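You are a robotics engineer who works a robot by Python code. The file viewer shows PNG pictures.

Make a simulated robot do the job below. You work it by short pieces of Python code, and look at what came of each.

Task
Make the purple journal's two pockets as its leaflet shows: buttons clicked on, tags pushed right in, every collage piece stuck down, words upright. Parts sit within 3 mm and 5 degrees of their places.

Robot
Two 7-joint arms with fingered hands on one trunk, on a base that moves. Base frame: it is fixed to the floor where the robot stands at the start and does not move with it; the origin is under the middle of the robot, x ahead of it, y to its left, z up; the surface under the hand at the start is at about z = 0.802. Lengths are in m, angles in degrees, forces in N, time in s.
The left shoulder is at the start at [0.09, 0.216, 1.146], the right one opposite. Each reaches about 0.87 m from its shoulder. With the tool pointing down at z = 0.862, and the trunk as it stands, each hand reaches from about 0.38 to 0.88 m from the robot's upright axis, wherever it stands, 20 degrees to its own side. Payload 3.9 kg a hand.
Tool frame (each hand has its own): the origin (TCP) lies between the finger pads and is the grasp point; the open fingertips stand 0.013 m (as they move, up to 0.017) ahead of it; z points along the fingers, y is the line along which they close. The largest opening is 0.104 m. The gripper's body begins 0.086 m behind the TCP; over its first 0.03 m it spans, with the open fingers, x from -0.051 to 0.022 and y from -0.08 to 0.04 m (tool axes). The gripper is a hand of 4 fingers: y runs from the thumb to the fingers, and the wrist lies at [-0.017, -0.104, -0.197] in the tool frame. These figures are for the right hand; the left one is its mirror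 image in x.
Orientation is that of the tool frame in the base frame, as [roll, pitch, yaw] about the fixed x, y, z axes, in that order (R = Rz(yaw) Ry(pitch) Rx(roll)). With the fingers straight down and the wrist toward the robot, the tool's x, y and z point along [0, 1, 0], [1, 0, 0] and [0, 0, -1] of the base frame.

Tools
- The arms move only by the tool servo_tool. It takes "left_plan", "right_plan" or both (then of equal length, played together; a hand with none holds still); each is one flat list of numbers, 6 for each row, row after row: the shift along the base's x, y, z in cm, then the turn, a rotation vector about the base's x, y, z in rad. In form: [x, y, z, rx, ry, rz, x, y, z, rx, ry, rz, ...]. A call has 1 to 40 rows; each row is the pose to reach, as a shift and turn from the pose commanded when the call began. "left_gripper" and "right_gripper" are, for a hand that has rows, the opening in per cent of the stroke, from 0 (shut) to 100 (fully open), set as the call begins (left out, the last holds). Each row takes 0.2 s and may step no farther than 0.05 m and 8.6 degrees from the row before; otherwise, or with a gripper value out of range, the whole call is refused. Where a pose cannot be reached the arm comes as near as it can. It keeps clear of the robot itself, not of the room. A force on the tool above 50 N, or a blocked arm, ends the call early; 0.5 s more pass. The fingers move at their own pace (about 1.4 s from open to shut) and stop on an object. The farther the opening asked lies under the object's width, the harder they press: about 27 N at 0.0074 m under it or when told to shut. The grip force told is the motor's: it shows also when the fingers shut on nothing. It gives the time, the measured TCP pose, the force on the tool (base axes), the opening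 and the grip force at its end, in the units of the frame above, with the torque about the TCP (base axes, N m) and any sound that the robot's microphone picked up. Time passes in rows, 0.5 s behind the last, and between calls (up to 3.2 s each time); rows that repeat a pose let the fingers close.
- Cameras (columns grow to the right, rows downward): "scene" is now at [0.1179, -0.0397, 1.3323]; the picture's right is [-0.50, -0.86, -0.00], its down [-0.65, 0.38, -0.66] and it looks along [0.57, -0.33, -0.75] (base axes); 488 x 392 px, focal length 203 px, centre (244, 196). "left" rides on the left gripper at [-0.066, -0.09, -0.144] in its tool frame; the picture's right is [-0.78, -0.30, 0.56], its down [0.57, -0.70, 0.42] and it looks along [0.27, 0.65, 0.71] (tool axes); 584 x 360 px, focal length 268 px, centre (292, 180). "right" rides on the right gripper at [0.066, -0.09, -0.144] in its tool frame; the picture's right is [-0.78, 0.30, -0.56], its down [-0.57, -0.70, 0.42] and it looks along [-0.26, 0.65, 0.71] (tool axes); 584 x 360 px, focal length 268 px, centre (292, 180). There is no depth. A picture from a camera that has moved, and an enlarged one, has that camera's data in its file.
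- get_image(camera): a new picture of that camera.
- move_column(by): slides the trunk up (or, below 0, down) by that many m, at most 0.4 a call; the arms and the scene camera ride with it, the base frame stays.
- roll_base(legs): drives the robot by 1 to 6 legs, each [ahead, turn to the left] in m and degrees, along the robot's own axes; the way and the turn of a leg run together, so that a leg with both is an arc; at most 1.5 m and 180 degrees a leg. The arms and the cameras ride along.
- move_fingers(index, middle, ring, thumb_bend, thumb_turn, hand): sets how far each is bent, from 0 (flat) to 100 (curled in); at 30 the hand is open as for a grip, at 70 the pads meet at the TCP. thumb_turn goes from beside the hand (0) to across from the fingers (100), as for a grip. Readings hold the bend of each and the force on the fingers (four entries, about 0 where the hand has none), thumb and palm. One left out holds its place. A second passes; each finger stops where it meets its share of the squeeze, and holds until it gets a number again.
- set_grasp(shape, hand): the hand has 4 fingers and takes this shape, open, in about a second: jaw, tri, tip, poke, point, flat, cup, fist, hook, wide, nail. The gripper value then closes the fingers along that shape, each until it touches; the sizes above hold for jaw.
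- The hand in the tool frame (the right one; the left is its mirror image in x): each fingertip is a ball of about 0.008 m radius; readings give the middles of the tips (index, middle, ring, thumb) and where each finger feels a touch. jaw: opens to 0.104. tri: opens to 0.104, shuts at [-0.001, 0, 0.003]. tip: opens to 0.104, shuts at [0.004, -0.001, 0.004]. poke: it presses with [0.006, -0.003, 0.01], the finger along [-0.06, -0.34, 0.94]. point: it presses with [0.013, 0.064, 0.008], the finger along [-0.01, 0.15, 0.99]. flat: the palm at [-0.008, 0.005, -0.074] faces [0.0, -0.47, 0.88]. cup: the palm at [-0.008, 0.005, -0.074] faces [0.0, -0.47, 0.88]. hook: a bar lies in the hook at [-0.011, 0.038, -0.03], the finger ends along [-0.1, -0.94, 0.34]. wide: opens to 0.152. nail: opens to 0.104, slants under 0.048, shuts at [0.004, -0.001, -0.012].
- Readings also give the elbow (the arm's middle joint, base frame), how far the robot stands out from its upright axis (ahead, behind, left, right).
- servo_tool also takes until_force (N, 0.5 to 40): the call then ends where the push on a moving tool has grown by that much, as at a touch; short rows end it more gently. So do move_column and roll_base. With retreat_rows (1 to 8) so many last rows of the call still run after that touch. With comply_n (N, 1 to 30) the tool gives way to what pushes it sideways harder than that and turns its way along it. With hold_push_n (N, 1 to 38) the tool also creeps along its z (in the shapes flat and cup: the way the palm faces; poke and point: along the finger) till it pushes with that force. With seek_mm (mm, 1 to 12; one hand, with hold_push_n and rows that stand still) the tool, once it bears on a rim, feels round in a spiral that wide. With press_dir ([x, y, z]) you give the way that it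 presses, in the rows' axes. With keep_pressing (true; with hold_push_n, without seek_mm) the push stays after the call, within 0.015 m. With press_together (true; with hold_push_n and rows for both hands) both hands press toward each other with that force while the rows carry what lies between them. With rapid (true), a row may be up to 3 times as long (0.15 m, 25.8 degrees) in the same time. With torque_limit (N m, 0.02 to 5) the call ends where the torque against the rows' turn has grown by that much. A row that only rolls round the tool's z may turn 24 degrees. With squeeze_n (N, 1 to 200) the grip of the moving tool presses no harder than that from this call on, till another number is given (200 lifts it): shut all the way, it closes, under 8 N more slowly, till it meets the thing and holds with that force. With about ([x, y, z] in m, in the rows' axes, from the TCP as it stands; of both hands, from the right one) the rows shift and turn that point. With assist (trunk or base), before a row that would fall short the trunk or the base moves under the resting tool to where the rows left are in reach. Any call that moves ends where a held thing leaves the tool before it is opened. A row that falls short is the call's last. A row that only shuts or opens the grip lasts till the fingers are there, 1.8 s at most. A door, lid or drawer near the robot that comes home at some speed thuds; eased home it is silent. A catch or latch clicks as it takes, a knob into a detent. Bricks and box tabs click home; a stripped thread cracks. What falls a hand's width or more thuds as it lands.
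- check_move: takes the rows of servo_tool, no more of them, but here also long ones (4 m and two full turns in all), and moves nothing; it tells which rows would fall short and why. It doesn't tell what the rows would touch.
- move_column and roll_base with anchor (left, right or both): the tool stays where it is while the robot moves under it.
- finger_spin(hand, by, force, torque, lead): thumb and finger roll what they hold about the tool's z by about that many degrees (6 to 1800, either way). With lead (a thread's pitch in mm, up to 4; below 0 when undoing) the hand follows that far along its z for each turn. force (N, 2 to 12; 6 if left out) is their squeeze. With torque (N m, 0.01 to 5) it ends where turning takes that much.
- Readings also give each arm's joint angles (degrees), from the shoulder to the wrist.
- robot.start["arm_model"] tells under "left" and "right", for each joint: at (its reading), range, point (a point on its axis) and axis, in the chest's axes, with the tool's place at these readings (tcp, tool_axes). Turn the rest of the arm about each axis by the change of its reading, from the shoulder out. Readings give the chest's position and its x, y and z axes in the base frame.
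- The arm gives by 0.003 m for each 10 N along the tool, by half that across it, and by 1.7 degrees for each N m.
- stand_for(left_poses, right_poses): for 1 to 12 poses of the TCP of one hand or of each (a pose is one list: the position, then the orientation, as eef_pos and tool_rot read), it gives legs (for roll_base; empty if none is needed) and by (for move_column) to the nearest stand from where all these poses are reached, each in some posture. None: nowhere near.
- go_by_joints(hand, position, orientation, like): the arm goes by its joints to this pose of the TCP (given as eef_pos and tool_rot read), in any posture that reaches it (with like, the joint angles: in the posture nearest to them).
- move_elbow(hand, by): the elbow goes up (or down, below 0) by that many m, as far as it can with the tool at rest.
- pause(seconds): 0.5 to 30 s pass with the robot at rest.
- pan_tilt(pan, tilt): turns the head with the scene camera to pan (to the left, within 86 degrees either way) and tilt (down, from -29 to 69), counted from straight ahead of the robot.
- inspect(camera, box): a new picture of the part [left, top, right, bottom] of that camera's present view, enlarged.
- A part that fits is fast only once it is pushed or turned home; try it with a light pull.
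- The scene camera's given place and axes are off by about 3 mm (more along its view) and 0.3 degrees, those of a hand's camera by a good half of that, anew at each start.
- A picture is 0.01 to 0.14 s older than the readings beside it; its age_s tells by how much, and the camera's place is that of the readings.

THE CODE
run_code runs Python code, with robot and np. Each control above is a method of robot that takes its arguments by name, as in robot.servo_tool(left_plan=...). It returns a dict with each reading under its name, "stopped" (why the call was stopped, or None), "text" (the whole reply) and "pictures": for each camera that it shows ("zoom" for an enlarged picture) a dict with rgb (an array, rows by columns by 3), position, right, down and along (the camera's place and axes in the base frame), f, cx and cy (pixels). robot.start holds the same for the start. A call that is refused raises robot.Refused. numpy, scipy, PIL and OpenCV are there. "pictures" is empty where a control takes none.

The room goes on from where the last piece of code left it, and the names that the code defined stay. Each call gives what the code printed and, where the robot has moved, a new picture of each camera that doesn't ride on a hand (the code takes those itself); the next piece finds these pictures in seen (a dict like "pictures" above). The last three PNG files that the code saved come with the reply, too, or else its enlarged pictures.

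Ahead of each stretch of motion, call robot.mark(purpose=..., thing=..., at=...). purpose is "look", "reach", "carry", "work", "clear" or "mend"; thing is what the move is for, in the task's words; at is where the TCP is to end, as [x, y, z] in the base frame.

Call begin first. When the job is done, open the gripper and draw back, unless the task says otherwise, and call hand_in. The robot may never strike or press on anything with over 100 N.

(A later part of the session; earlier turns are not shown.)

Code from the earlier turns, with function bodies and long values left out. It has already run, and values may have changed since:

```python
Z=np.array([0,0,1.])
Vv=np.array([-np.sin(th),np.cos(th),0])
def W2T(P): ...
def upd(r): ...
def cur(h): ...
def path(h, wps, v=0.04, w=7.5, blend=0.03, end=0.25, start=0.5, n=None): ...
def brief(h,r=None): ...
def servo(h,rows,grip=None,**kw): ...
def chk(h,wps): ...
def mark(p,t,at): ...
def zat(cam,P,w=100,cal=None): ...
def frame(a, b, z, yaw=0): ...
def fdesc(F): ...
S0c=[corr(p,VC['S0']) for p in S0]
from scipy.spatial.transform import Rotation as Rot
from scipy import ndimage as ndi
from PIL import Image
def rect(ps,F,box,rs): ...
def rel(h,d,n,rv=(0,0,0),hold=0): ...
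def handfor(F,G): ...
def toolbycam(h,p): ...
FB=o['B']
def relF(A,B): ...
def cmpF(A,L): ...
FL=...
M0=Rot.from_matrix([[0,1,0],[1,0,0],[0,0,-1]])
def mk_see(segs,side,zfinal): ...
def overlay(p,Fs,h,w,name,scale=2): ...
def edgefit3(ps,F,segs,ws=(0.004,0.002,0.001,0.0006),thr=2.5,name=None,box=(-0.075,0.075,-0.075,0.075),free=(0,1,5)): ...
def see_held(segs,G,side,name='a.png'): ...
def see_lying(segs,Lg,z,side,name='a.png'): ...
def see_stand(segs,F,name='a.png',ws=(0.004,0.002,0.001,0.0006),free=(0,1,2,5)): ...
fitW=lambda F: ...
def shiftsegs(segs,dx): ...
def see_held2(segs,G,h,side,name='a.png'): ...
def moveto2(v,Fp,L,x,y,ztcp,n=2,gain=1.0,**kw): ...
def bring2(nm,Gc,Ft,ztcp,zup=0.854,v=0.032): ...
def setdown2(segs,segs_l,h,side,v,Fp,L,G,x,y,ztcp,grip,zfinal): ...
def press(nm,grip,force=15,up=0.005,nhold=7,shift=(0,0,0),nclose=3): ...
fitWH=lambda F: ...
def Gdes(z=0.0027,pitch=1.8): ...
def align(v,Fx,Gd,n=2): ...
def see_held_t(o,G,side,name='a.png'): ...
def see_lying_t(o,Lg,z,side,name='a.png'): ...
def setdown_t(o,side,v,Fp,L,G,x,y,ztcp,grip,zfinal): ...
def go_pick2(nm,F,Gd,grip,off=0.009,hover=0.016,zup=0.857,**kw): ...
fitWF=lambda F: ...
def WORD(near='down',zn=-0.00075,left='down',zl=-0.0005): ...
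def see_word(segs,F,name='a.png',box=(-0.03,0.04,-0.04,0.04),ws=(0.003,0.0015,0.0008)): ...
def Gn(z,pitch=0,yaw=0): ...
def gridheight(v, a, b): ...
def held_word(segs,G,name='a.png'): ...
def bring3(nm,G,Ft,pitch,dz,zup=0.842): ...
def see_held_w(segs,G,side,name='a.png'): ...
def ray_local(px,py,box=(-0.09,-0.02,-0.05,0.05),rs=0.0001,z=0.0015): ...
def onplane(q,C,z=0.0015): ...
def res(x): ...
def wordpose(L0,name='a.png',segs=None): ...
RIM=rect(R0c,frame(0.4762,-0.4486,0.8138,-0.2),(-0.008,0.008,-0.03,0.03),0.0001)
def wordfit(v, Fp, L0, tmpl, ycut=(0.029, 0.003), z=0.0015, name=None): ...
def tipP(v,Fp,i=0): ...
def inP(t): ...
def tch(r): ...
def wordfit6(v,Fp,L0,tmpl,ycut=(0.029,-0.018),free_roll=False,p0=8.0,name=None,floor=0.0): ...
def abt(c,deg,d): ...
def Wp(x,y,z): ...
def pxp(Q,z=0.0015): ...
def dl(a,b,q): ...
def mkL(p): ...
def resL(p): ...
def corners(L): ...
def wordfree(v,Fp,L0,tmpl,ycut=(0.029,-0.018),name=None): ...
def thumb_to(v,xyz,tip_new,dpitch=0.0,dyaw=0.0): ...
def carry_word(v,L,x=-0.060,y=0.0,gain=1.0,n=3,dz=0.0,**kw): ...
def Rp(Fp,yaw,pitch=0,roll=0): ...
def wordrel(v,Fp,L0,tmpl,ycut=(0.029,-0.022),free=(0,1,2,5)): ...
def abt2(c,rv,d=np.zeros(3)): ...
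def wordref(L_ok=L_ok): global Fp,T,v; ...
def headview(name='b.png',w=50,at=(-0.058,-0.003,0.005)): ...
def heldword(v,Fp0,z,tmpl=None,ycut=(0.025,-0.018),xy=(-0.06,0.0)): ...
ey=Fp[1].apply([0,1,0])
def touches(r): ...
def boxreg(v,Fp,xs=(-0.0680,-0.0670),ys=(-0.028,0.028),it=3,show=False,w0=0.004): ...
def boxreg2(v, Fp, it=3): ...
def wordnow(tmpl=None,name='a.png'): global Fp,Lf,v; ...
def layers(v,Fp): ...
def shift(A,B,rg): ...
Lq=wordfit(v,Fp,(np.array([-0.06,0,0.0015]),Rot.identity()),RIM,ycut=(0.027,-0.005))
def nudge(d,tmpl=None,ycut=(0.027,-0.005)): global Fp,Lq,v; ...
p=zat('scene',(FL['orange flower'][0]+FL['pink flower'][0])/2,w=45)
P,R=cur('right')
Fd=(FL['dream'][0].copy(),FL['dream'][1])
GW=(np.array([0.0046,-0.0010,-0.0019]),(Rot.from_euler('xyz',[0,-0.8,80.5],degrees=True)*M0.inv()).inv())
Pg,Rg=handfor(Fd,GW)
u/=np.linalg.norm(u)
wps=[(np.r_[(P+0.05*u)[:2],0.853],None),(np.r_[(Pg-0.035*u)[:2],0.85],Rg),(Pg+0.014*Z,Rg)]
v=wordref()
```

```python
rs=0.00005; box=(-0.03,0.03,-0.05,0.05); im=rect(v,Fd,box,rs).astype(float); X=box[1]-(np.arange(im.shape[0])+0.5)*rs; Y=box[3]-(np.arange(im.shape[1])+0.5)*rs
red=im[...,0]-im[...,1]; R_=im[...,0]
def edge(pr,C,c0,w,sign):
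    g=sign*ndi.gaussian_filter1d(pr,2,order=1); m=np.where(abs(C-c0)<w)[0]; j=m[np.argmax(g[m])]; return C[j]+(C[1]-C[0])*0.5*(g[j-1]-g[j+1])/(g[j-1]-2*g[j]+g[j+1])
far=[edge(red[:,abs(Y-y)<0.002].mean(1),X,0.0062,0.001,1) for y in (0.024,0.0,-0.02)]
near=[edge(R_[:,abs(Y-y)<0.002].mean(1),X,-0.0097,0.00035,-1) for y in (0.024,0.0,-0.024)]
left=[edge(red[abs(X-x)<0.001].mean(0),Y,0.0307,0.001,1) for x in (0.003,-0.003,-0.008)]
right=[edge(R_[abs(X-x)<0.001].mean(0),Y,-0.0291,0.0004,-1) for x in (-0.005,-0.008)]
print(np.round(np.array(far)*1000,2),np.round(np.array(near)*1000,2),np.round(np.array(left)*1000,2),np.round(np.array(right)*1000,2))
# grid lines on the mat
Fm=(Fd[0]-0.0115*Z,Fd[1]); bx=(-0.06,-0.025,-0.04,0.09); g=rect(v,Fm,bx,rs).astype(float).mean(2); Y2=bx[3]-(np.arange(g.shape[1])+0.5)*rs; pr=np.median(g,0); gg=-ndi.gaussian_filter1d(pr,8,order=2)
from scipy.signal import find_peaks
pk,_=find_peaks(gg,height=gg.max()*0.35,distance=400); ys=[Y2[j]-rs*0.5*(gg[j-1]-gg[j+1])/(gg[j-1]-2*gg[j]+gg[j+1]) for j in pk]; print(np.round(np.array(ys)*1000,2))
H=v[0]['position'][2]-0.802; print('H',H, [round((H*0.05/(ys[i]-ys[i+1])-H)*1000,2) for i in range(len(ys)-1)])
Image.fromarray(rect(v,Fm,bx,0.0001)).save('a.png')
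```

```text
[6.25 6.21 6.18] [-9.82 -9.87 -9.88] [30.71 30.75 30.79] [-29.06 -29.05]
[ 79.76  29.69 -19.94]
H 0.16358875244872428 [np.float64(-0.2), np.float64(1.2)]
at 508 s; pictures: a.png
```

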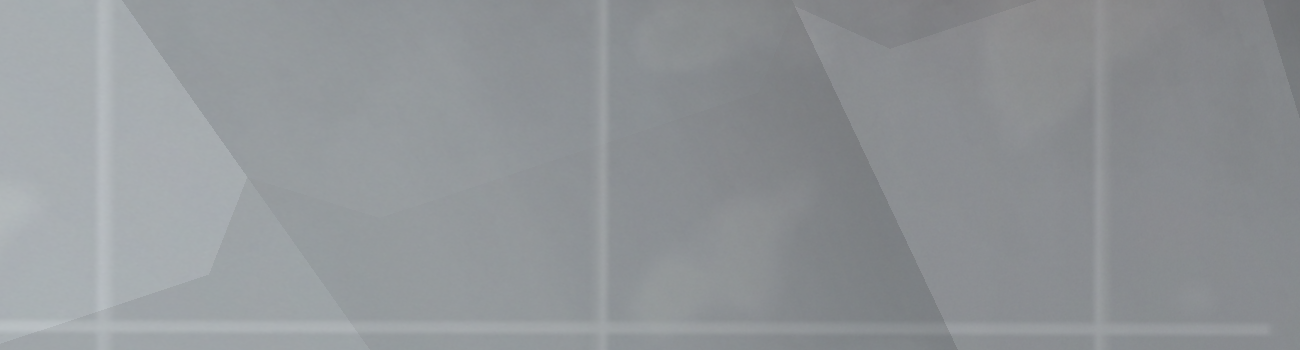

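```python
cam=np.array(v[0]['position']); Pc=Fd[0]+Fd[1].apply([-0.00182,0.00085,0]); Pc=cam+(Pc-cam)*60/59.81
Fd2=(Pc,Fd[1]*Rot.from_euler('z',-0.08,degrees=True)); RIM2=rect(v,Fd2,(-0.008,0.008,-0.03,0.03),0.0001); print(RIM2.shape,RIM.shape)
T=toolbycam('right',v[0]); H=handfor(Fd2,GW); d=H[0]-T[0]; rv=(H[1]*T[1].inv()).as_rotvec(); print(np.round(d*1000,1),np.degrees(rv))
r=servo('right',np.array([np.r_[d*100*[1,1,k],rv] for k in (0.45,0.85,1)]),grip=55.5)
def wordintool(tmpl,G,ycut=(0.027,-0.018),free=(0,1,2,5),name='a.png'):
    global v,T
    v=wordref(); F0=cmpF(T,G); F0=(F0[0],F0[1]); L=wordfit(v,F0,(np.zeros(3),Rot.identity()),tmpl,ycut=ycut,z=0.0); L=wordrel(v,F0,L,tmpl,ycut=ycut,free=free); Fw=cmpF(F0,L); Gn_=relF(T,Fw)
    print('in tool',np.round(Gn_[0]*1000,2)); Image.fromarray(rect(v,Fw,(-0.025,0.025,-0.05,0.05),0.0001)).save(name); return Fw,Gn_
Fw,Gw=wordintool(RIM2,GW); p=zat('scene',Fd[0],w=50); Image.fromarray(p['rgb']).resize((976,784),Image.LANCZOS).save('b.png')
```

```text
(160, 600, 3) (160, 600, 3)
[  0.9   2.5 -14. ] [ 0.04447009  0.27301596 -0.24809023]
right t 509.3 abz [ 481.7 -536.5  813.3] tilt [-0.4  0.7] yaw 80.6 F [ 0.9 -0.2 -0.8] gap 0.0572 grip 0.0 ff [0.1, 0.0, 0.1, 0.0, 0.2, 0.1] stopped None
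   tips [[9.7, 35.7, -4.9], [-10.9, -4.3, -46.3], [-30.6, -6.7, -54.2], [1.0, -38.4, -7.2]] bend [53.0, 93.0, 95.0, 40.0, 100.0] q [51, 84, -63, 98, 126, -57, -70] elbow [ 0.16 -0.72  1.13]
   | right joints allow a turn about the tool's z of: [30.0, -140.0]
ncc 0.98 word [-0.2 -1.   0. ] [ 0.   0.  -0.4]
res 0.0359 word [ 0.07 -0.72 -0.5 ] [ 0.   0.  -0.4]
in tool [ 4.41 -1.7  -1.41]
at 509 s; pictures: scene, a.png, b.png
```

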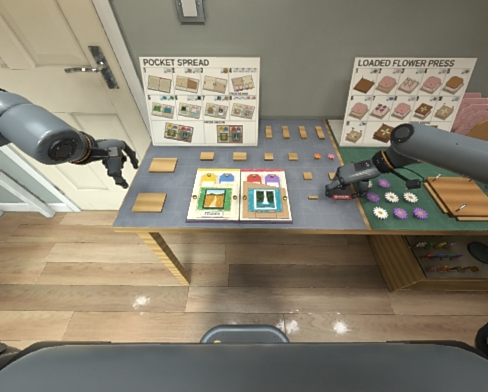

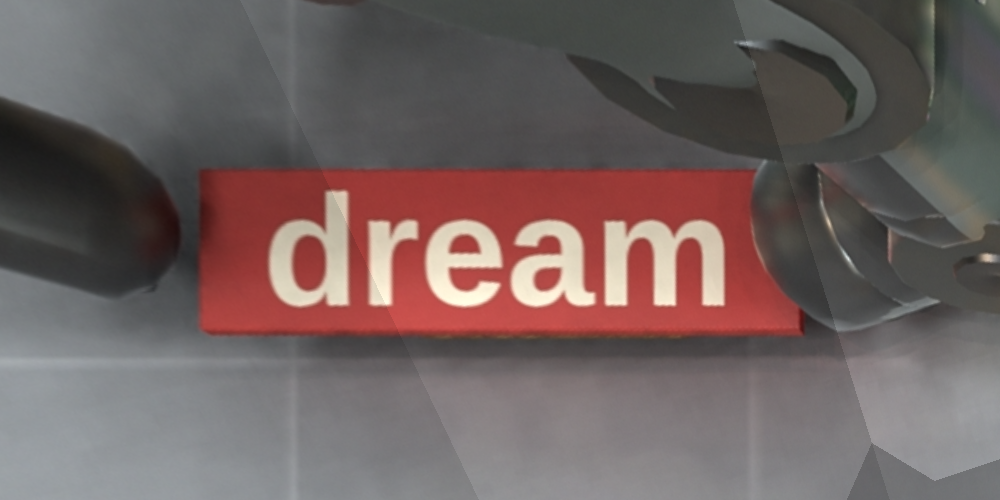

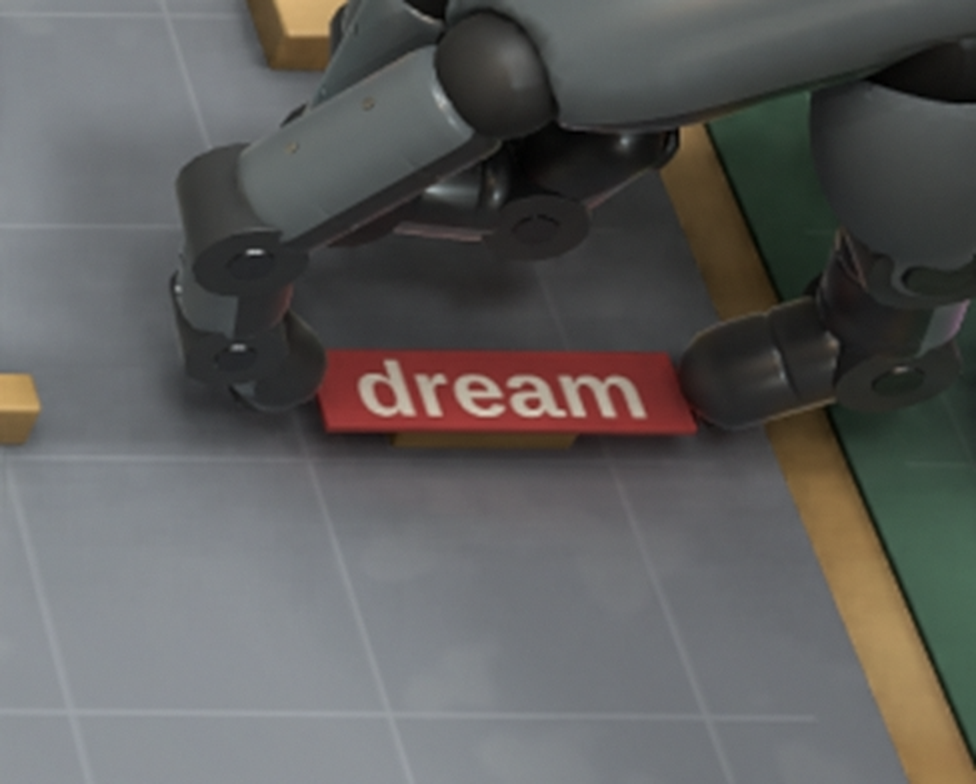

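```python
r=servo('right',np.array([np.r_[-0.03*Z-0.04*Vv,0,0,0]]*4),grip=50.3,squeeze_n=4); tch(r)
Fw,Gw=wordintool(RIM2,Gw,free=range(6),ycut=(0.025,-0.016)); print('level',np.round(Fw[1].as_euler('xyz',degrees=True),2)); p=zat('scene',Fd[0],w=50); Image.fromarray(p['rgb']).resize((976,784),Image.LANCZOS).save('b.png')
```

```text
right t 510.4 abz [ 481.8 -536.9  813.8] tilt [-0.4  0.7] yaw 80.6 F [ 0.2 -2.4  0.7] gap 0.0551 grip 3.6 ff [1.4, 0.0, 0.0, 0.0, 2.6, 0.1] stopped None
   tips [[9.7, 31.0, -6.8], [-10.9, -3.3, -53.4], [-29.7, -5.9, -61.5], [0.1, -34.0, -7.8]] bend [57.0, 98.0, 100.0, 40.0, 100.0] q [51, 84, -63, 98, 126, -57, -70] elbow [ 0.16 -0.72  1.13]
   | right joints allow a turn about the tool's z of: [30.0, -140.0]
['right_mean force: [-0.49, -0.89, 2.11]', 'right_touch: [[0.0092, 0.0287, -0.0003], -, -, [-0.0003, -0.0312, 0.0002]]']
ncc 0.98 word [-0.3  0.2  0. ] [0.  0.  0.2]
res 0.0405 word [ 0.12  0.68 -0.9 ] [ 0.19 -0.23  0.28]
in tool [ 4.4  -1.02 -0.49]
level [ 0.12 -0.05 -8.1 ]
at 510 s; pictures: scene, a.png, b.png
```

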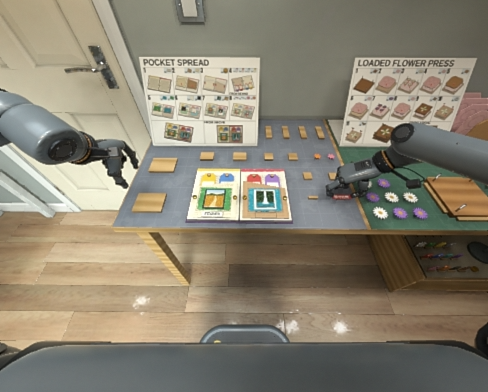

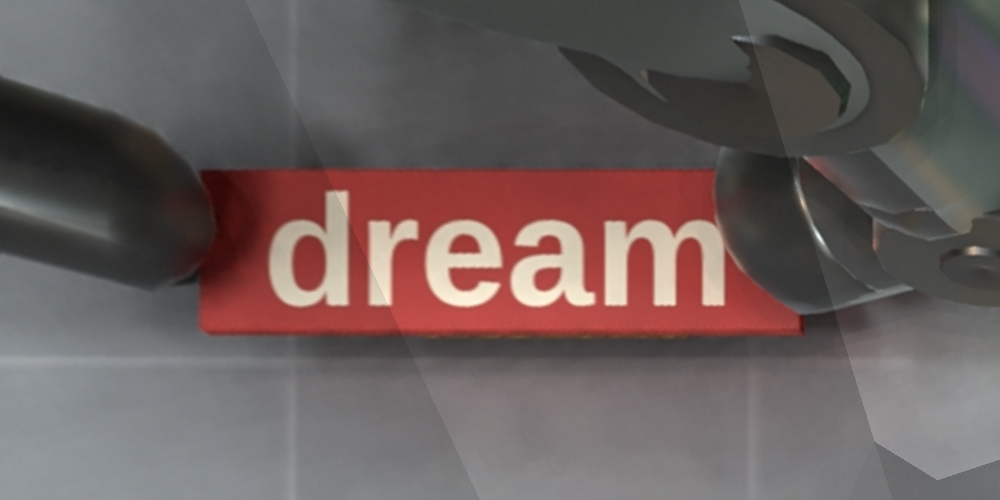

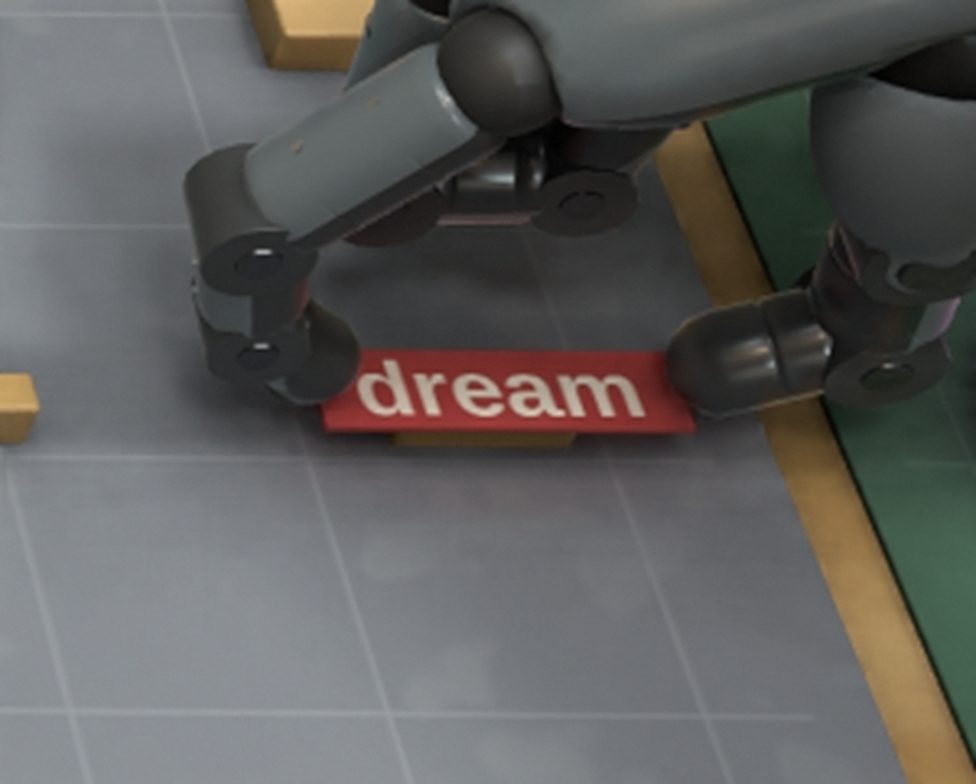

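```python
P,R=cur('right'); mark('carry','dream',P+0.002*Z)
r=servo('right',np.array([np.r_[k*Z,0,0,0] for k in (0.08,0.18,0.3,0.3)])); tch(r)
Fw,Gw=wordintool(RIM2,Gw,free=range(6),ycut=(0.025,-0.016)); print('level',np.round(Fw[1].as_euler('xyz',degrees=True),2),np.round(fdesc(Fw),1)); p=zat('scene',Fd[0],w=50); Image.fromarray(p['rgb']).resize((976,784),Image.LANCZOS).save('b.png')
```

```text
right t 511.5 abz [ 480.8 -536.8  815.8] tilt [-0.4  0.7] yaw 80.6 F [-0.1  0.2 -1.2] gap 0.0551 grip 4.0 ff [1.5, 0.0, 0.0, 0.0, 1.5, 0.0] stopped None
   tips [[9.8, 31.7, -7.6], [-11.3, -3.5, -53.9], [-29.7, -5.9, -61.5], [0.1, -34.0, -7.8]] bend [57.0, 98.0, 100.0, 40.0, 100.0] q [51, 84, -62, 98, 126, -57, -69] elbow [ 0.16 -0.72  1.13]
   | right joints allow a turn about the tool's z of: [40.0, -140.0]
['right_touch: [[0.0045, 0.0298, 0.0007], -, -, [-0.0003, -0.03, 0.0005]]']
ncc 0.98 word [-0.4  0.3  0. ] [ 0.   0.  -0.5]
res 0.0547 word [-0.03  0.71 -0.67] [ 0.1  -0.83 -0.48]
in tool [ 4.54 -0.34  0.18]
level [ 0.18 -0.85 -8.5 ] [ 475.1 -536.8  816.     0.2   -0.8   -0.4]
at 512 s; pictures: scene, a.png, b.png
```

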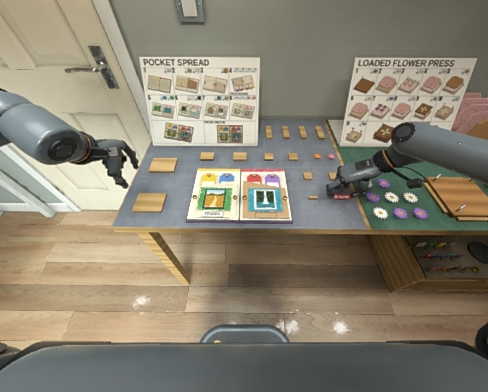

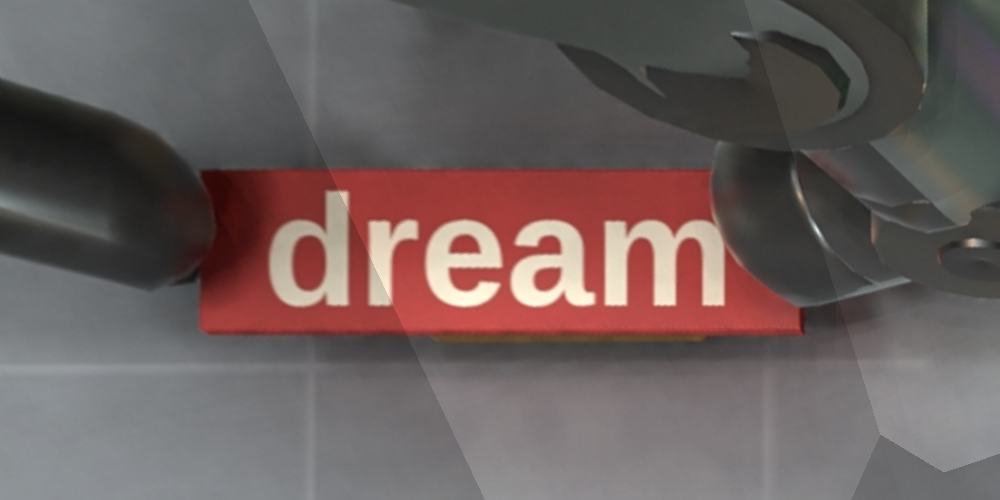

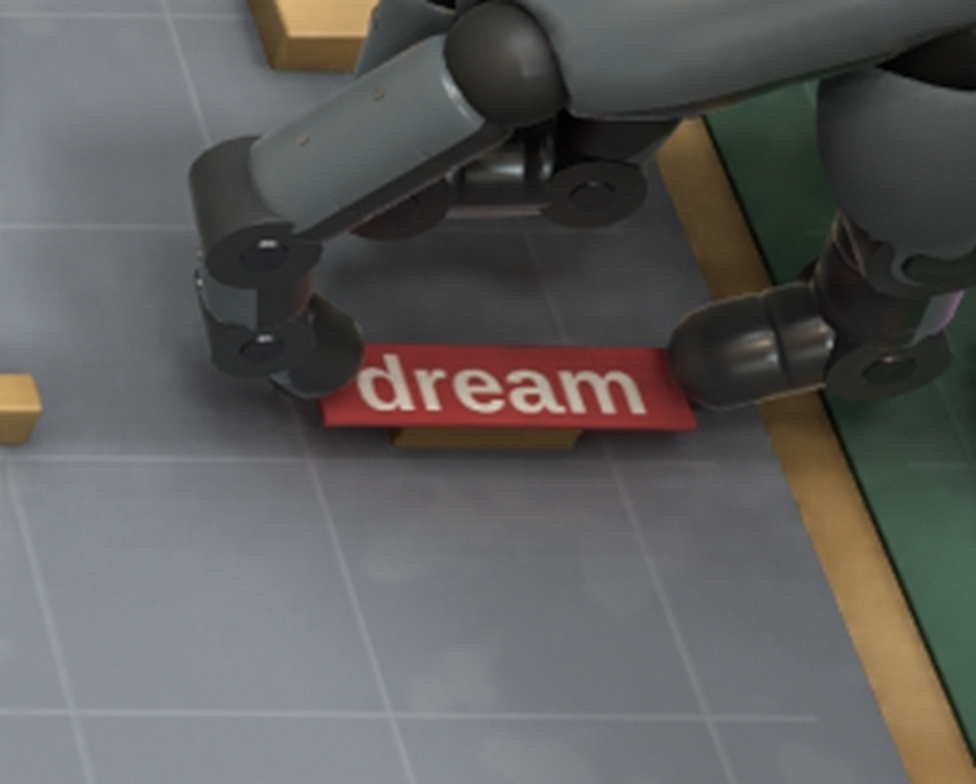

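```python
r=upd(robot.pause(seconds=1.0)); brief('right',r); tch(r)
Fw,Gw=wordintool(RIM2,Gw,free=range(6),ycut=(0.025,-0.016)); print('level',np.round(Fw[1].as_euler('xyz',degrees=True),2),np.round(fdesc(Fw),1))
```

```text
right t 512.5 abz [ 481.  -537.1  815.6] tilt [-0.4  0.7] yaw 80.6 F [-0.4 -0.5  0.2] gap 0.0547 grip 3.7 ff [1.7, 0.0, 0.0, 0.0, 1.8, 0.1] stopped None
   tips [[9.8, 31.7, -7.6], [-11.3, -3.5, -53.9], [-29.7, -5.9, -61.5], [0.1, -34.0, -7.8]] bend [57.0, 98.0, 100.0, 40.0, 100.0] q [53, 84, -65, 98, 127, -56, -70] elbow [ 0.16 -0.72  1.14]
['right_mean force: [-0.01, 0.22, 0.05]', 'right_touch: [[0.0054, 0.03, 0.0004], -, -, [-0.0005, -0.0308, 0.0015]]']
ncc 0.98 word [0.1 0.1 0. ] [ 0.   0.  -0.2]
res 0.0378 word [-0.03 -0.12  0.29] [ 0.46  0.   -0.  ]
in tool [ 4.57 -0.46 -0.11]
level [ 0.64 -0.82 -8.54] [ 475.3 -537.2  816.1    0.6   -0.8   -0.4]
at 513 s; pictures: scene, a.png
```

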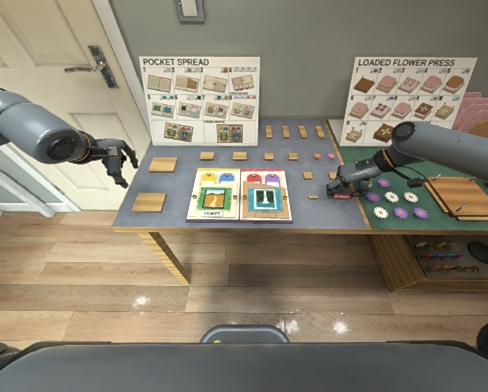

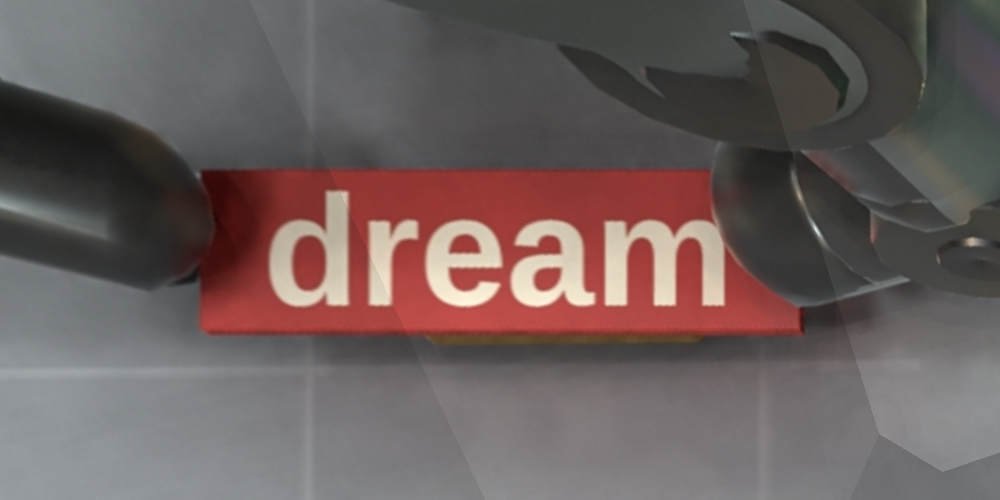

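```python
Ft=(FB[0]+FB[1].apply([-0.0597,0,0.0075]),FB[1]); Hh=handfor(Ft,Gw); P,R=cur('right'); u=(Hh[0]-P)*[1,1,0]; u/=np.linalg.norm(u)
wps=[(np.r_[(P+0.012*u)[:2],0.839],None),(np.r_[(Hh[0]-0.03*u)[:2],0.839],Hh[1]),Hh]; chk('right',wps); mark('carry','dream',Hh[0]-0.006*Z)
r=servo('right',path('right',wps,v=0.035,start=0.3,blend=0.02)); tch(r)
v=wordref(); Fp=boxreg(v,FB,show=True); ex=Fp[1].apply([1,0,0]); ey=Fp[1].apply([0,1,0]); print(np.round((Fp[0]-FB[0])*1000,1))
Fp,Lf=heldword(v,Fp,0.0075,tmpl=RIM2,ycut=(0.025,-0.016))
```

```text
every row is in reach
right fingertips at the last pose, as now bent (base frame): [[0.361, -0.313, 0.834], [0.371, -0.353, 0.881], [0.388, -0.361, 0.887], [0.35, -0.379, 0.835]]
right t 515.0 abz [ 406.2 -291.9  827.4] tilt [0.4 1. ] yaw 80.5 F [0.3 0.3 0.7] gap 0.0547 grip 3.8 ff [1.8, 0.0, 0.1, 0.1, 1.8, 0.0] stopped None
   tips [[9.8, 31.7, -7.6], [-11.3, -3.5, -53.9], [-29.7, -5.9, -61.5], [0.1, -34.0, -7.8]] bend [57.0, 98.0, 100.0, 40.0, 100.0] q [62, 71, -76, 128, 87, -40, -14] elbow [ 0.22 -0.68  1.12]
   | right joints allow a turn about the tool's z of: [150.0, -180.0]
['right_touch: [[0.0049, 0.0304, 0.0021], -, -, [-0.0003, -0.0297, 0.0013]]']
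[  0.11 -69.12  33.43 -28.86]
[ -0.  -69.   30.9 -30.9]
[  0.  -69.   30.9 -30.9]
[-0.4  1.6  1.2]
ncc 0.98 word [-59.9  -1.8   7.5] [ 0.   0.  -0.5]
res 0.0525 word [-59.58  -1.5    6.91] [ 0.3  -0.18 -0.29]
[[-51.4, 28.5, 5.6], [-51.7, -31.5, 5.3], [-67.7, -31.5, 5.2], [-67.4, 28.5, 5.5]]
tips [[-59.7, 31.1, 14.7], [-60.5, -35.4, 14.5]]
at 515 s; pictures: scene, a.png
```

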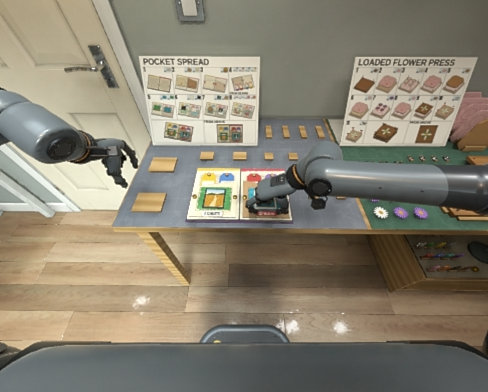

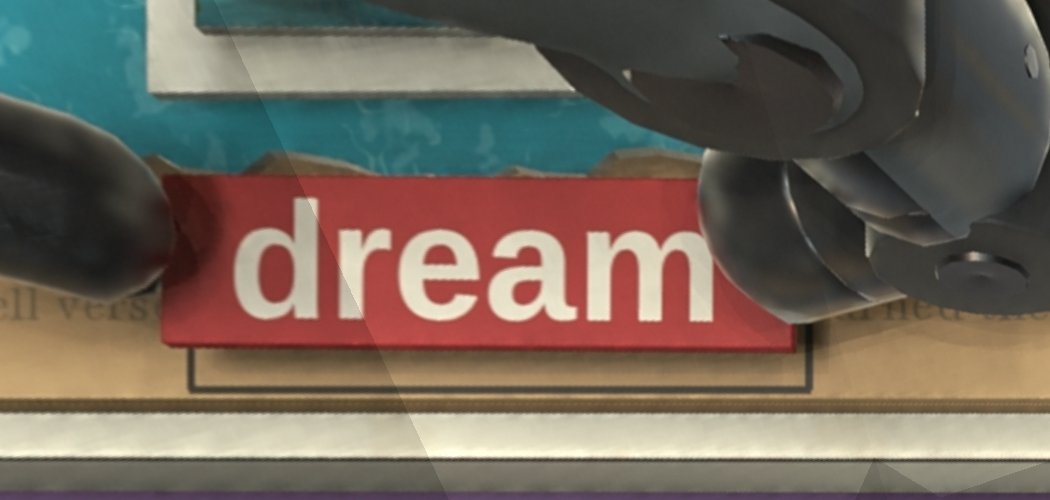

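```python
P,R=cur('right'); ax=R.apply([1,0,0]); c=R.apply([0.005,-0.001,0.0]); d=(-0.0598-Lf[0][0])*ex-(Lf[0][1]+0.0002)*ey; mark('carry','dream',P+d-0.0046*Z)
rv=np.radians(0.3)*Z
r=servo('right',np.array([abt2(c,rv,d-z_*Z) for z_ in (0.002,0.0037,0.0045)])); tch(r)
v=wordref(); Fp=boxreg(v,Fp,xs=(-0.0689,-0.0683),w0=0.0025); Lq=wordfit(v,Fp,(np.array([-0.06,0,0.0025]),Rot.identity()),RIM2,ycut=(0.025,-0.016),z=0.0025); Lf=wordrel(v,Fp,Lq,RIM2,ycut=(0.025,-0.016),free=range(6)); corners(Lf)
Image.fromarray(rect(v,Fp,(-0.08,-0.03,-0.055,0.05),0.0001)).save('a.png')
if abs(Lf[0][0]+0.0597)<0.001 and abs(Lf[0][1])<0.0009:
    mark('clear','dream',cur('right')[0]+0.003*Z)
    r=servo('right',np.array([abt2(c,-np.radians(0.8)*ax,0.0026*Z)]*2),grip=56.5); tch(r); wordnow(RIM2)
```

```text
right t 515.9 abz [ 406.9 -291.   822. ] tilt [0.2 0.9] yaw 81.1 F [ 0.1 -0.1  0.3] gap 0.0547 grip 4.5 ff [1.8, 0.0, 0.0, 0.1, 1.8, 0.0] stopped None
   tips [[9.8, 31.7, -7.6], [-11.3, -3.5, -53.9], [-29.7, -5.9, -61.5], [0.1, -34.0, -7.8]] bend [57.0, 98.0, 100.0, 40.0, 100.0] q [62, 71, -76, 128, 87, -40, -15] elbow [ 0.22 -0.68  1.11]
   | right joints allow a turn about the tool's z of: [150.0, -180.0]
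['right_touch: [[0.0045, 0.0301, 0.0004], -, -, [-0.0008, -0.0305, 0.0014]]']
ncc 0.98 word [-60.4  -0.9   2.5] [0. 0. 0.]
res 0.0438 word [-60.15  -0.63   2.08] [0.33 0.01 0.25]
[[-52.3, 29.4, 0.8], [-52.0, -30.6, 0.4], [-68.0, -30.7, 0.4], [-68.3, 29.3, 0.8]]
right t 516.8 abz [ 406.  -291.3  825. ] tilt [-0.1  1.2] yaw 81.1 F [-0.1  0.1  0.2] gap 0.0582 grip 0.0 ff [0.0, 0.1, 0.0, 0.0, 0.1, 0.0] stopped None
   tips [[9.9, 34.3, -4.3], [-10.6, -4.2, -52.9], [-30.4, -7.1, -59.1], [0.1, -36.2, -6.5]] bend [54.0, 97.0, 99.0, 38.0, 100.0] q [62, 71, -76, 128, 88, -40, -15] elbow [ 0.22 -0.68  1.12]
   | right joints allow a turn about the tool's z of: [150.0, -180.0]
[]
ncc 0.98 word [-60.1  -0.7   1.5] [0.  0.  0.4]
tips [[-60.1, 34.7, 9.7], [-60.9, -36.5, 10.9]] TCP [-55.5  -0.6   4.8]
at 517 s; pictures: scene, a.png
```

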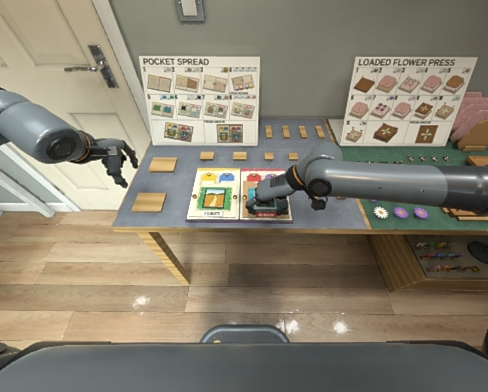

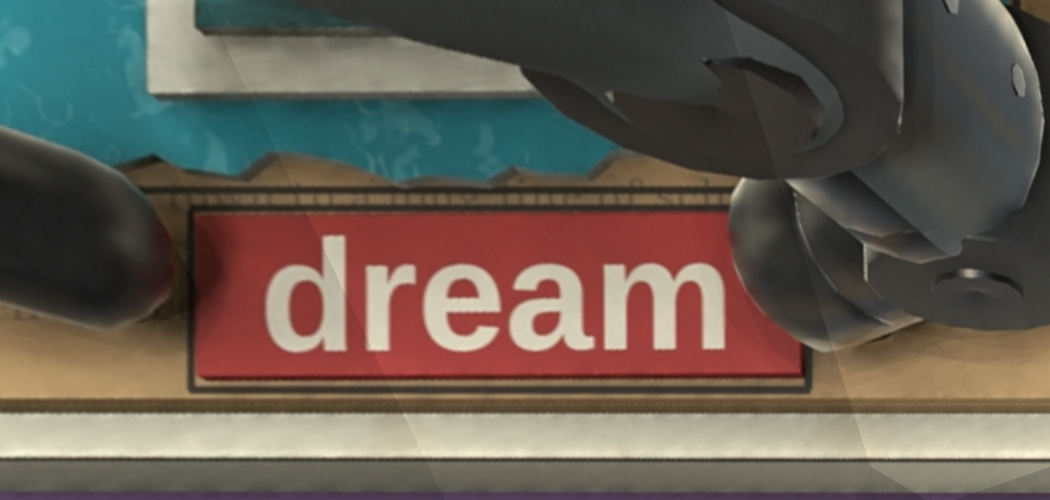

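```python
PK=np.array([0.0106,0.0015,0.0115])
P,R=cur('right'); T=toolbycam('right',v[0]); Pt=Wp(-0.0608,-0.0007,0.0015)-T[1].apply(PK)+(P-T[0]); mark('work','dream',Pt)
d=Pt-P; print(np.round(d*1000,1))
servo('right',np.array([np.r_[0.7*Z,0,0,0],np.r_[(d+0.009*Z)*100,0,0,0]]))
r=upd(robot.set_grasp(shape='poke',hand='right'))
servo('right',np.array([np.r_[-0.45*Z,0,0,0],np.r_[-0.72*Z,0,0,0]]))
r=servo('right',rel('right',[0,0,0],11),hold_push_n=18,press_dir=[0,0,-1]); tch(r)
v=wordref(); touches(r); Image.fromarray(rect(v,Fp,(-0.08,-0.03,-0.055,0.05),0.0001)).save('b.png')
tp=inP(r['right_touch'][0]); P,R=cur('right'); d=(-0.0342-tp[1])*ey; mark('work','dream',P+d)
servo('right',np.array([np.r_[1.1*Z,0,0,0],np.r_[1.45*Z+d*15,0,0,0],np.r_[1.45*Z+d*70,0,0,0],np.r_[1.2*Z+d*100,0,0,0]]))
r=servo('right',rel('right',[0,0,0],3),hold_push_n=1.5,press_dir=[0,0,-1]); tch(r)
v=wordref(); Fp=boxreg(v,Fp,xs=(-0.0689,-0.0683),w0=0.0025,ys=(-0.02,0.028),show=True); Lq=wordfit(v,Fp,(np.array([-0.06,0,0.0015]),Rot.identity()),RIM2,ycut=(0.027,-0.005)); touches(r)
Image.fromarray(rect(v,Fp,(-0.08,-0.03,-0.055,0.05),0.0001)).save('a.png')
```

```text
[ 4.6 -4.1  8. ]
right t 517.6 abz [ 410.1 -294.2  842. ] tilt [-0.1  1.2] yaw 81.1 F [-0.1 -0.  -0.9] gap 0.0588 grip 0.1 ff [0.0, 0.0, 0.1, 0.1, 0.1, 0.1] stopped None
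   tips [[10.1, 36.3, -3.9], [-12.2, -4.0, -45.9], [-30.5, -6.7, -54.0], [0.8, -38.3, -6.0]] bend [53.0, 93.0, 95.0, 40.0, 100.0] q [63, 72, -74, 128, 91, -42, -16] elbow [ 0.22 -0.68  1.12]
   | right joints allow a turn about the tool's z of: [150.0, -180.0]
right t 520.1 abz [ 411.2 -293.6  834.6] tilt [-0.   1.3] yaw 81.1 F [-0.5 -0.1  0. ] gap 0.0 grip 0.1 ff [0.0, 0.0, 0.0, 0.1, 0.0, 0.0] stopped None
   tips [[4.8, -11.3, -2.2], [-11.5, -3.1, -44.2], [-30.5, -7.2, -54.5], [18.2, -1.2, -34.0]] bend [75.0, 93.0, 95.0, 100.0, 85.0] q [62, 72, -74, 127, 90, -41, -16] elbow [ 0.22 -0.68  1.12]
   | right joints allow a turn about the tool's z of: [150.0, -180.0]
right t 522.8 abz [ 411.1 -295.5  829.2] tilt [-0.2  1.1] yaw 81.1 F [-2.4 -6.5 21.1] gap 0.0 grip 0.0 ff [20.7, 0.1, 0.1, 0.0, 0.1, 0.0] stopped None
   tips [[6.0, -9.0, -0.8], [-11.5, -3.1, -44.2], [-30.5, -7.2, -54.5], [17.1, 1.3, -33.9]] bend [74.0, 93.0, 95.0, 100.0, 85.0] q [62, 71, -75, 127, 90, -41, -17] elbow [ 0.22 -0.68  1.11]
   | right joints allow a turn about the tool's z of: [150.0, -180.0]
['right_mean force: [-1.32, -0.66, 15.8]', 'right_touch: [[0.0107, -0.0072, 0.0078], -, -, -]']
touch [-63.  -10.8   0.2]
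right t 524.1 abz [ 410.  -315.9  835.2] tilt [-0.8  1.8] yaw 81.1 F [-0.5  3.   7.5] gap 0.0 grip 0.1 ff [7.8, 0.0, 0.1, 0.1, 0.0, 0.1] stopped None
   tips [[9.2, 23.0, 8.0], [-10.6, -4.7, -45.3], [-30.5, -7.2, -54.5], [6.5, -3.2, -39.5]] bend [53.0, 93.0, 95.0, 100.0, 100.0] q [60, 75, -72, 128, 95, -40, -22] elbow [ 0.21 -0.69  1.12]
   | right joints allow a turn about the tool's z of: [160.0, -180.0]
right t 525.1 abz [ 410.7 -317.9  833.6] tilt [-0.3  1.3] yaw 81.0 F [ 1.1  0.1 -1. ] gap 0.0 grip 0.1 ff [0.0, 0.1, 0.0, 0.0, 0.1, 0.1] stopped None
   tips [[7.3, 0.6, 3.4], [-10.6, -4.7, -45.3], [-30.5, -7.2, -54.5], [6.5, -3.2, -39.5]] bend [71.0, 93.0, 95.0, 100.0, 100.0] q [60, 75, -73, 128, 94, -41, -22] elbow [ 0.21 -0.69  1.12]
   | right joints allow a turn about the tool's z of: [160.0, -180.0]
['right_mean force: [-0.31, 0.6, 0.97]']
[ -2.03 -69.34  30.08 -30.9 ]
[ -0.14 -68.98  30.9  -30.93]
[  0.  -69.   30.9 -30.9]
ncc 0.98 word [-60.93  -1.18   1.5 ] [ 0.   0.  -1.9]
at 525 s; pictures: scene, b.png, a.png
```

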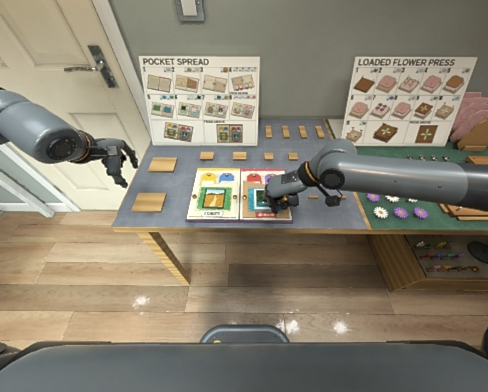

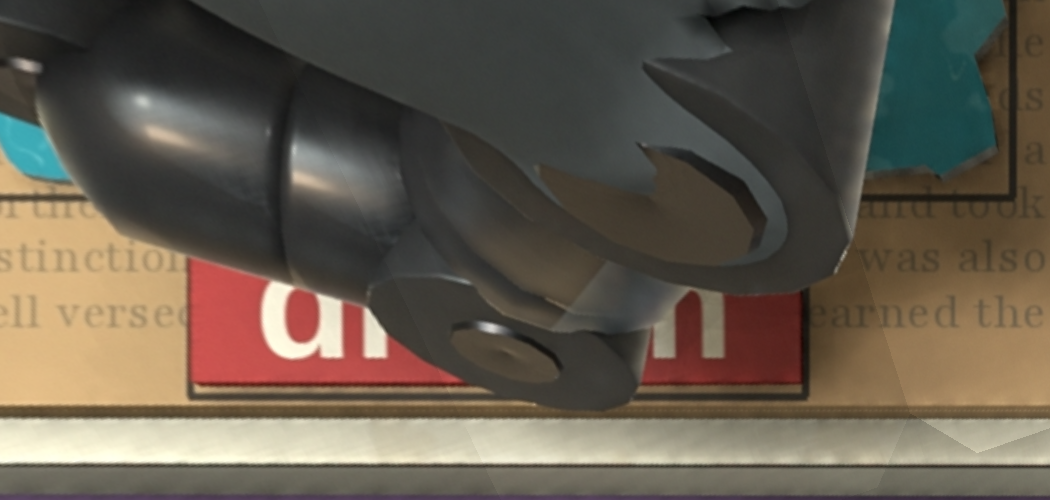

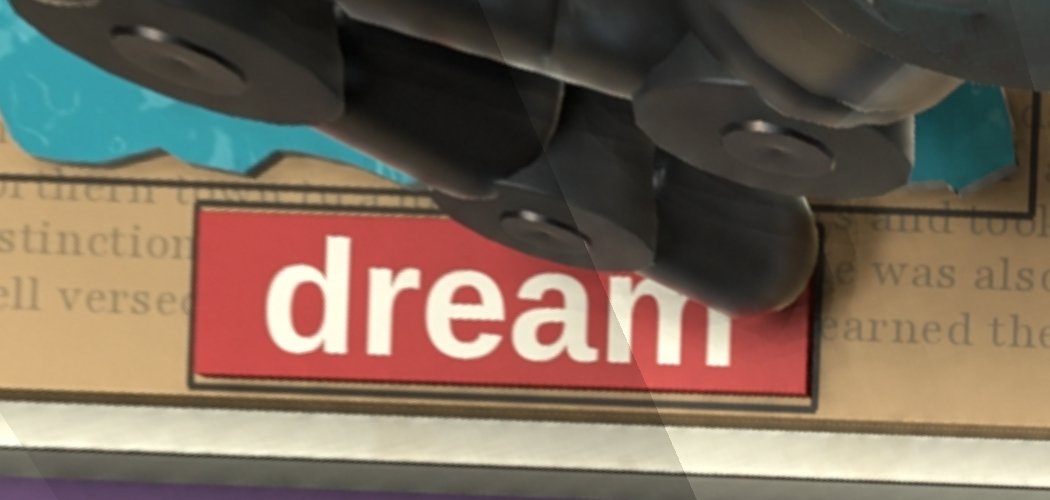

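```python
def boxreg3(v,F0):
    # start from the pocket's print, then refine on the box
    best=None
    for dx in (-0.001,0,0.001):
        try:
            F=boxreg(v,(F0[0]+dx*ex,F0[1]),xs=(-0.0689,-0.0683),w0=0.003,ys=(-0.026,0.028)); e=abs((F0[1].inv()*F[1]).as_euler('xyz',degrees=True)[2])+abs(F[0][2]-F0[0][2])*300
            if best is None or e<best[0]: best=(e,F)
        except Exception as ex_: pass
    return best[1]
Fp=boxreg3(v,FB); print(np.round((Fp[0]-FB[0])*1000,1),(FB[1].inv()*Fp[1]).as_euler('xyz',degrees=True))
Lq=wordfit(v,Fp,(np.array([-0.06,0,0.0015]),Rot.identity()),RIM2,ycut=(0.027,-0.005)); print('index',np.round(tipP(v,Fp,0)*1000,1),'nail',np.round(inP(PK)*1000,1))
Image.fromarray(rect(v,Fp,(-0.08,-0.03,-0.055,0.05),0.0001)).save('a.png')
```

```text
[ 0.5  3.2 -1.2] [-0.          0.          0.10717212]
ncc 0.98 word [-61.3  -1.    1.5] [0.  0.  0.2]
index [-60.  -27.5  11.4] nail [-63.2 -26.    3.4]
at 525 s; pictures: a.png
```

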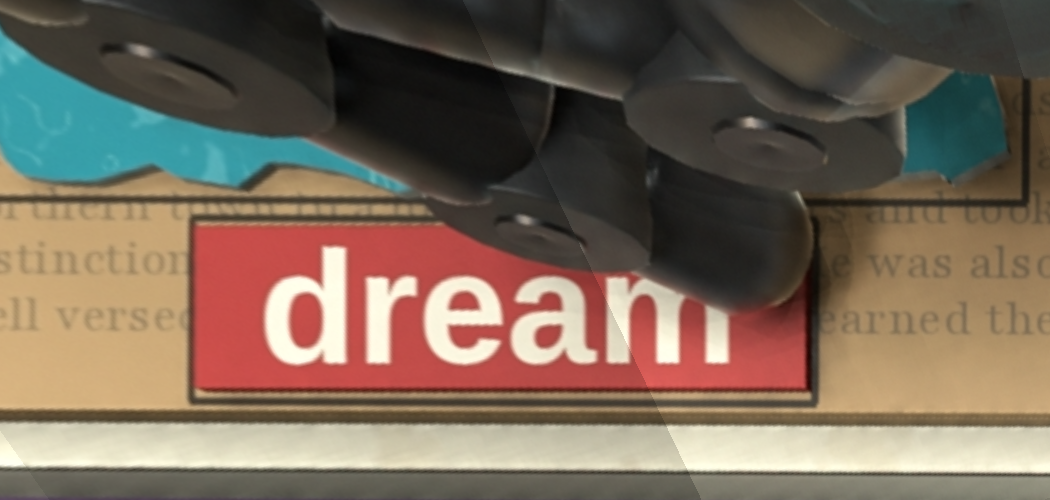

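```python
def boxreg4(v,F0,ys=(-0.026,0.028),w0=0.003):
    # the word's near edge, the box line and the pocket's edge lie close together: take the middle dark line, found beside the word's left end too
    rs=0.00005; box=(-0.076,-0.062,0.036,0.05); im=rect(v,F0,box,rs).astype(float).mean(2); X=box[1]-(np.arange(im.shape[0])+0.5)*rs
    g=ndi.gaussian_filter1d(np.median(im,1),3,order=1); j=np.argmax(g); xe=X[j]   # dark side of the pocket to the bright page
    cam=relF(F0,(np.array(v[0]['position']),Rot.identity()))[0]; xe_exp=-0.070+(cam[0]+0.070)*0.004/(cam[2]+0.004)
    F=(F0[0]+F0[1].apply([xe-xe_exp,0,0]),F0[1]); rsave=F
    cam=np.array(v[0]['position'])
    for k in range(3):
        box=(-0.074,-0.064,-0.037,0.037); im=rect(v,F,box,rs).astype(float).mean(2); X=box[1]-(np.arange(im.shape[0])+0.5)*rs; Y=box[3]-(np.arange(im.shape[1])+0.5)*rs
        def dark(pr,C,c0,w):
            g=ndi.gaussian_filter1d(pr,5,order=2); m=np.where(abs(C-c0)<w)[0]; j=m[np.argmax(g[m])]; return C[j]+(C[1]-C[0])*0.5*(g[j-1]-g[j+1])/(g[j-1]-2*g[j]+g[j+1])
        yy=np.linspace(ys[0],ys[1],15); xx=np.array([dark(im[:,abs(Y-y)<0.0015].mean(1),X,-0.069,0.0006) for y in yy]); a,b=np.polyfit(yy,xx,1)
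        ok=abs(xx-(a*yy+b))<0.0002; a,b=np.polyfit(yy[ok],xx[ok],1); sd=[]
        for y0 in (0.031,-0.031):
            o=a*y0+b+0.069; pr=im[(X>-0.0692+o)&(X<-0.0688+o)].mean(0); gs=ndi.gaussian_filter1d(pr,3,order=1)*(-1 if y0>0 else 1); m=np.where(abs(Y-y0)<(w0 if k==0 else 0.0008))[0]; sd.append(Y[m[np.argmax(gs[m])]])
        s=(sd[0]-sd[1])/0.0624; ym=(sd[0]+sd[1])/2; Pm=F[0]+F[1].apply([a*ym+b,ym,0]); Pm=cam+(Pm-cam)/s
        Rn=F[1]*Rot.from_euler('z',-np.arctan(a)); F=(Pm-Rn.apply([-0.069,0,0]),Rn)
    return F
Fp=boxreg4(v,(FB[0]+0.001*ey,FB[1])); print(np.round((Fp[0]-FB[0])*1000,1),(FB[1].inv()*Fp[1]).as_euler('xyz',degrees=True))
Lq=wordfit(v,Fp,(np.array([-0.06,0,0.0015]),Rot.identity()),RIM2,ycut=(0.027,-0.005)); print('index',np.round(tipP(v,Fp,0)*1000,1),'nail',np.round(inP(PK)*1000,1))
Image.fromarray(rect(v,Fp,(-0.08,-0.03,-0.055,0.05),0.0001)).save('a.png')
```

```text
[-1.4  2.1 -0. ] [ 0.          0.         -0.12753465]
ncc 0.99 word [-60.1  -0.7   1.5] [0.  0.  0.4]
index [-58.2 -26.4  10.3] nail [-61.4 -24.8   2.2]
at 525 s; pictures: a.png
```

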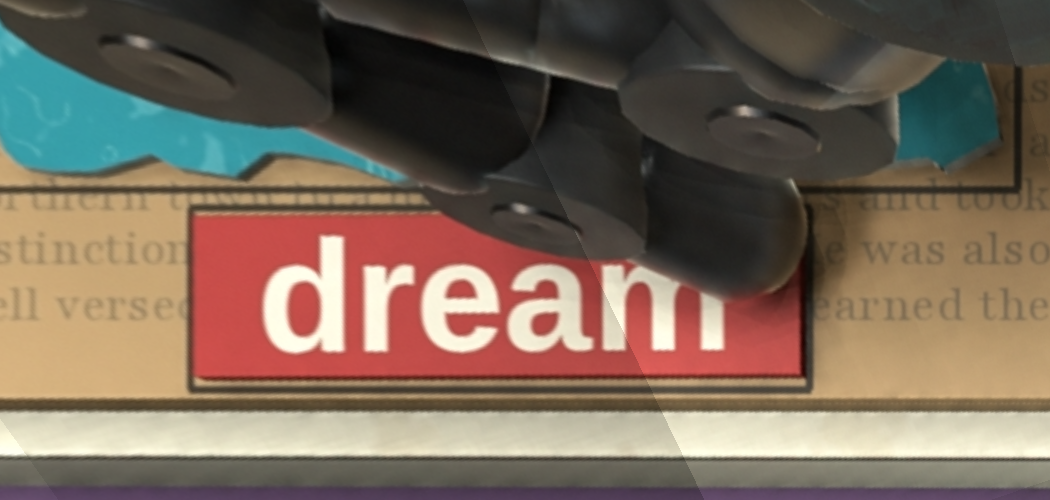

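```python
P,R=cur('right'); mark('work','dream',P-0.0075*ey-0.002*Z)
servo('right',np.array([np.r_[-0.6*ey+0.08*Z,0,0,0],np.r_[-1.0*ey,0,0,0],np.r_[-1.0*ey-0.2*Z,0,0,0]]))
def nudge(d,tmpl=None,ycut=(0.027,-0.005)):
    global v,Fp,Lq
    r=servo('right',np.array([np.r_[np.array(d)*100*k,0,0,0] for k in (0.5,0.85,1,1,1)])); tch(r)
    v=wordref(); Fp=boxreg4(v,Fp); Lq=wordfit(v,Fp,(np.array([-0.06,0,0.0015]),Rot.identity()),RIM if tmpl is None else tmpl,ycut=ycut); touches(r); print('nail',np.round(inP(PK)*1000,1))
    Image.fromarray(rect(v,Fp,(-0.08,-0.03,-0.055,0.05),0.0001)).save('a.png'); return r
r=nudge(0.0038*ey,RIM2)
```

```text
right t 526.2 abz [ 410.7 -327.2  832.1] tilt [-0.3  1.3] yaw 81.2 F [-0.3 -0.6 -0.5] gap 0.0 grip 0.1 ff [0.0, 0.0, 0.0, 0.1, 0.0, 0.1] stopped None
   tips [[7.4, 1.3, 2.7], [-10.6, -4.7, -45.3], [-30.5, -7.2, -54.5], [6.5, -3.2, -39.5]] bend [71.0, 93.0, 95.0, 100.0, 100.0] q [60, 77, -72, 128, 96, -41, -24] elbow [ 0.2  -0.7   1.13]
   | right joints allow a turn about the tool's z of: [160.0, -180.0]
right t 527.3 abz [ 410.6 -323.6  832.2] tilt [-0.3  1.4] yaw 81.1 F [ 0.7 -0.1 -0.1] gap 0.0 grip 0.0 ff [0.0, 0.0, 0.0, 0.1, 0.1, 0.0] stopped None
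   tips [[6.1, 0.0, 3.1], [-10.6, -4.7, -45.3], [-30.5, -7.2, -54.5], [6.5, -3.2, -39.5]] bend [71.0, 93.0, 95.0, 100.0, 100.0] q [60, 76, -72, 128, 95, -41, -23] elbow [ 0.2  -0.7   1.12]
   | right joints allow a turn about the tool's z of: [160.0, -180.0]
['right_mean force: [-0.24, -0.12, -0.03]']
ncc 0.98 word [-60.82  -0.88   1.5 ] [ 0.   0.  -1.6]
nail [-62.7 -32.3   0.4]
at 527 s; pictures: scene, a.png
```

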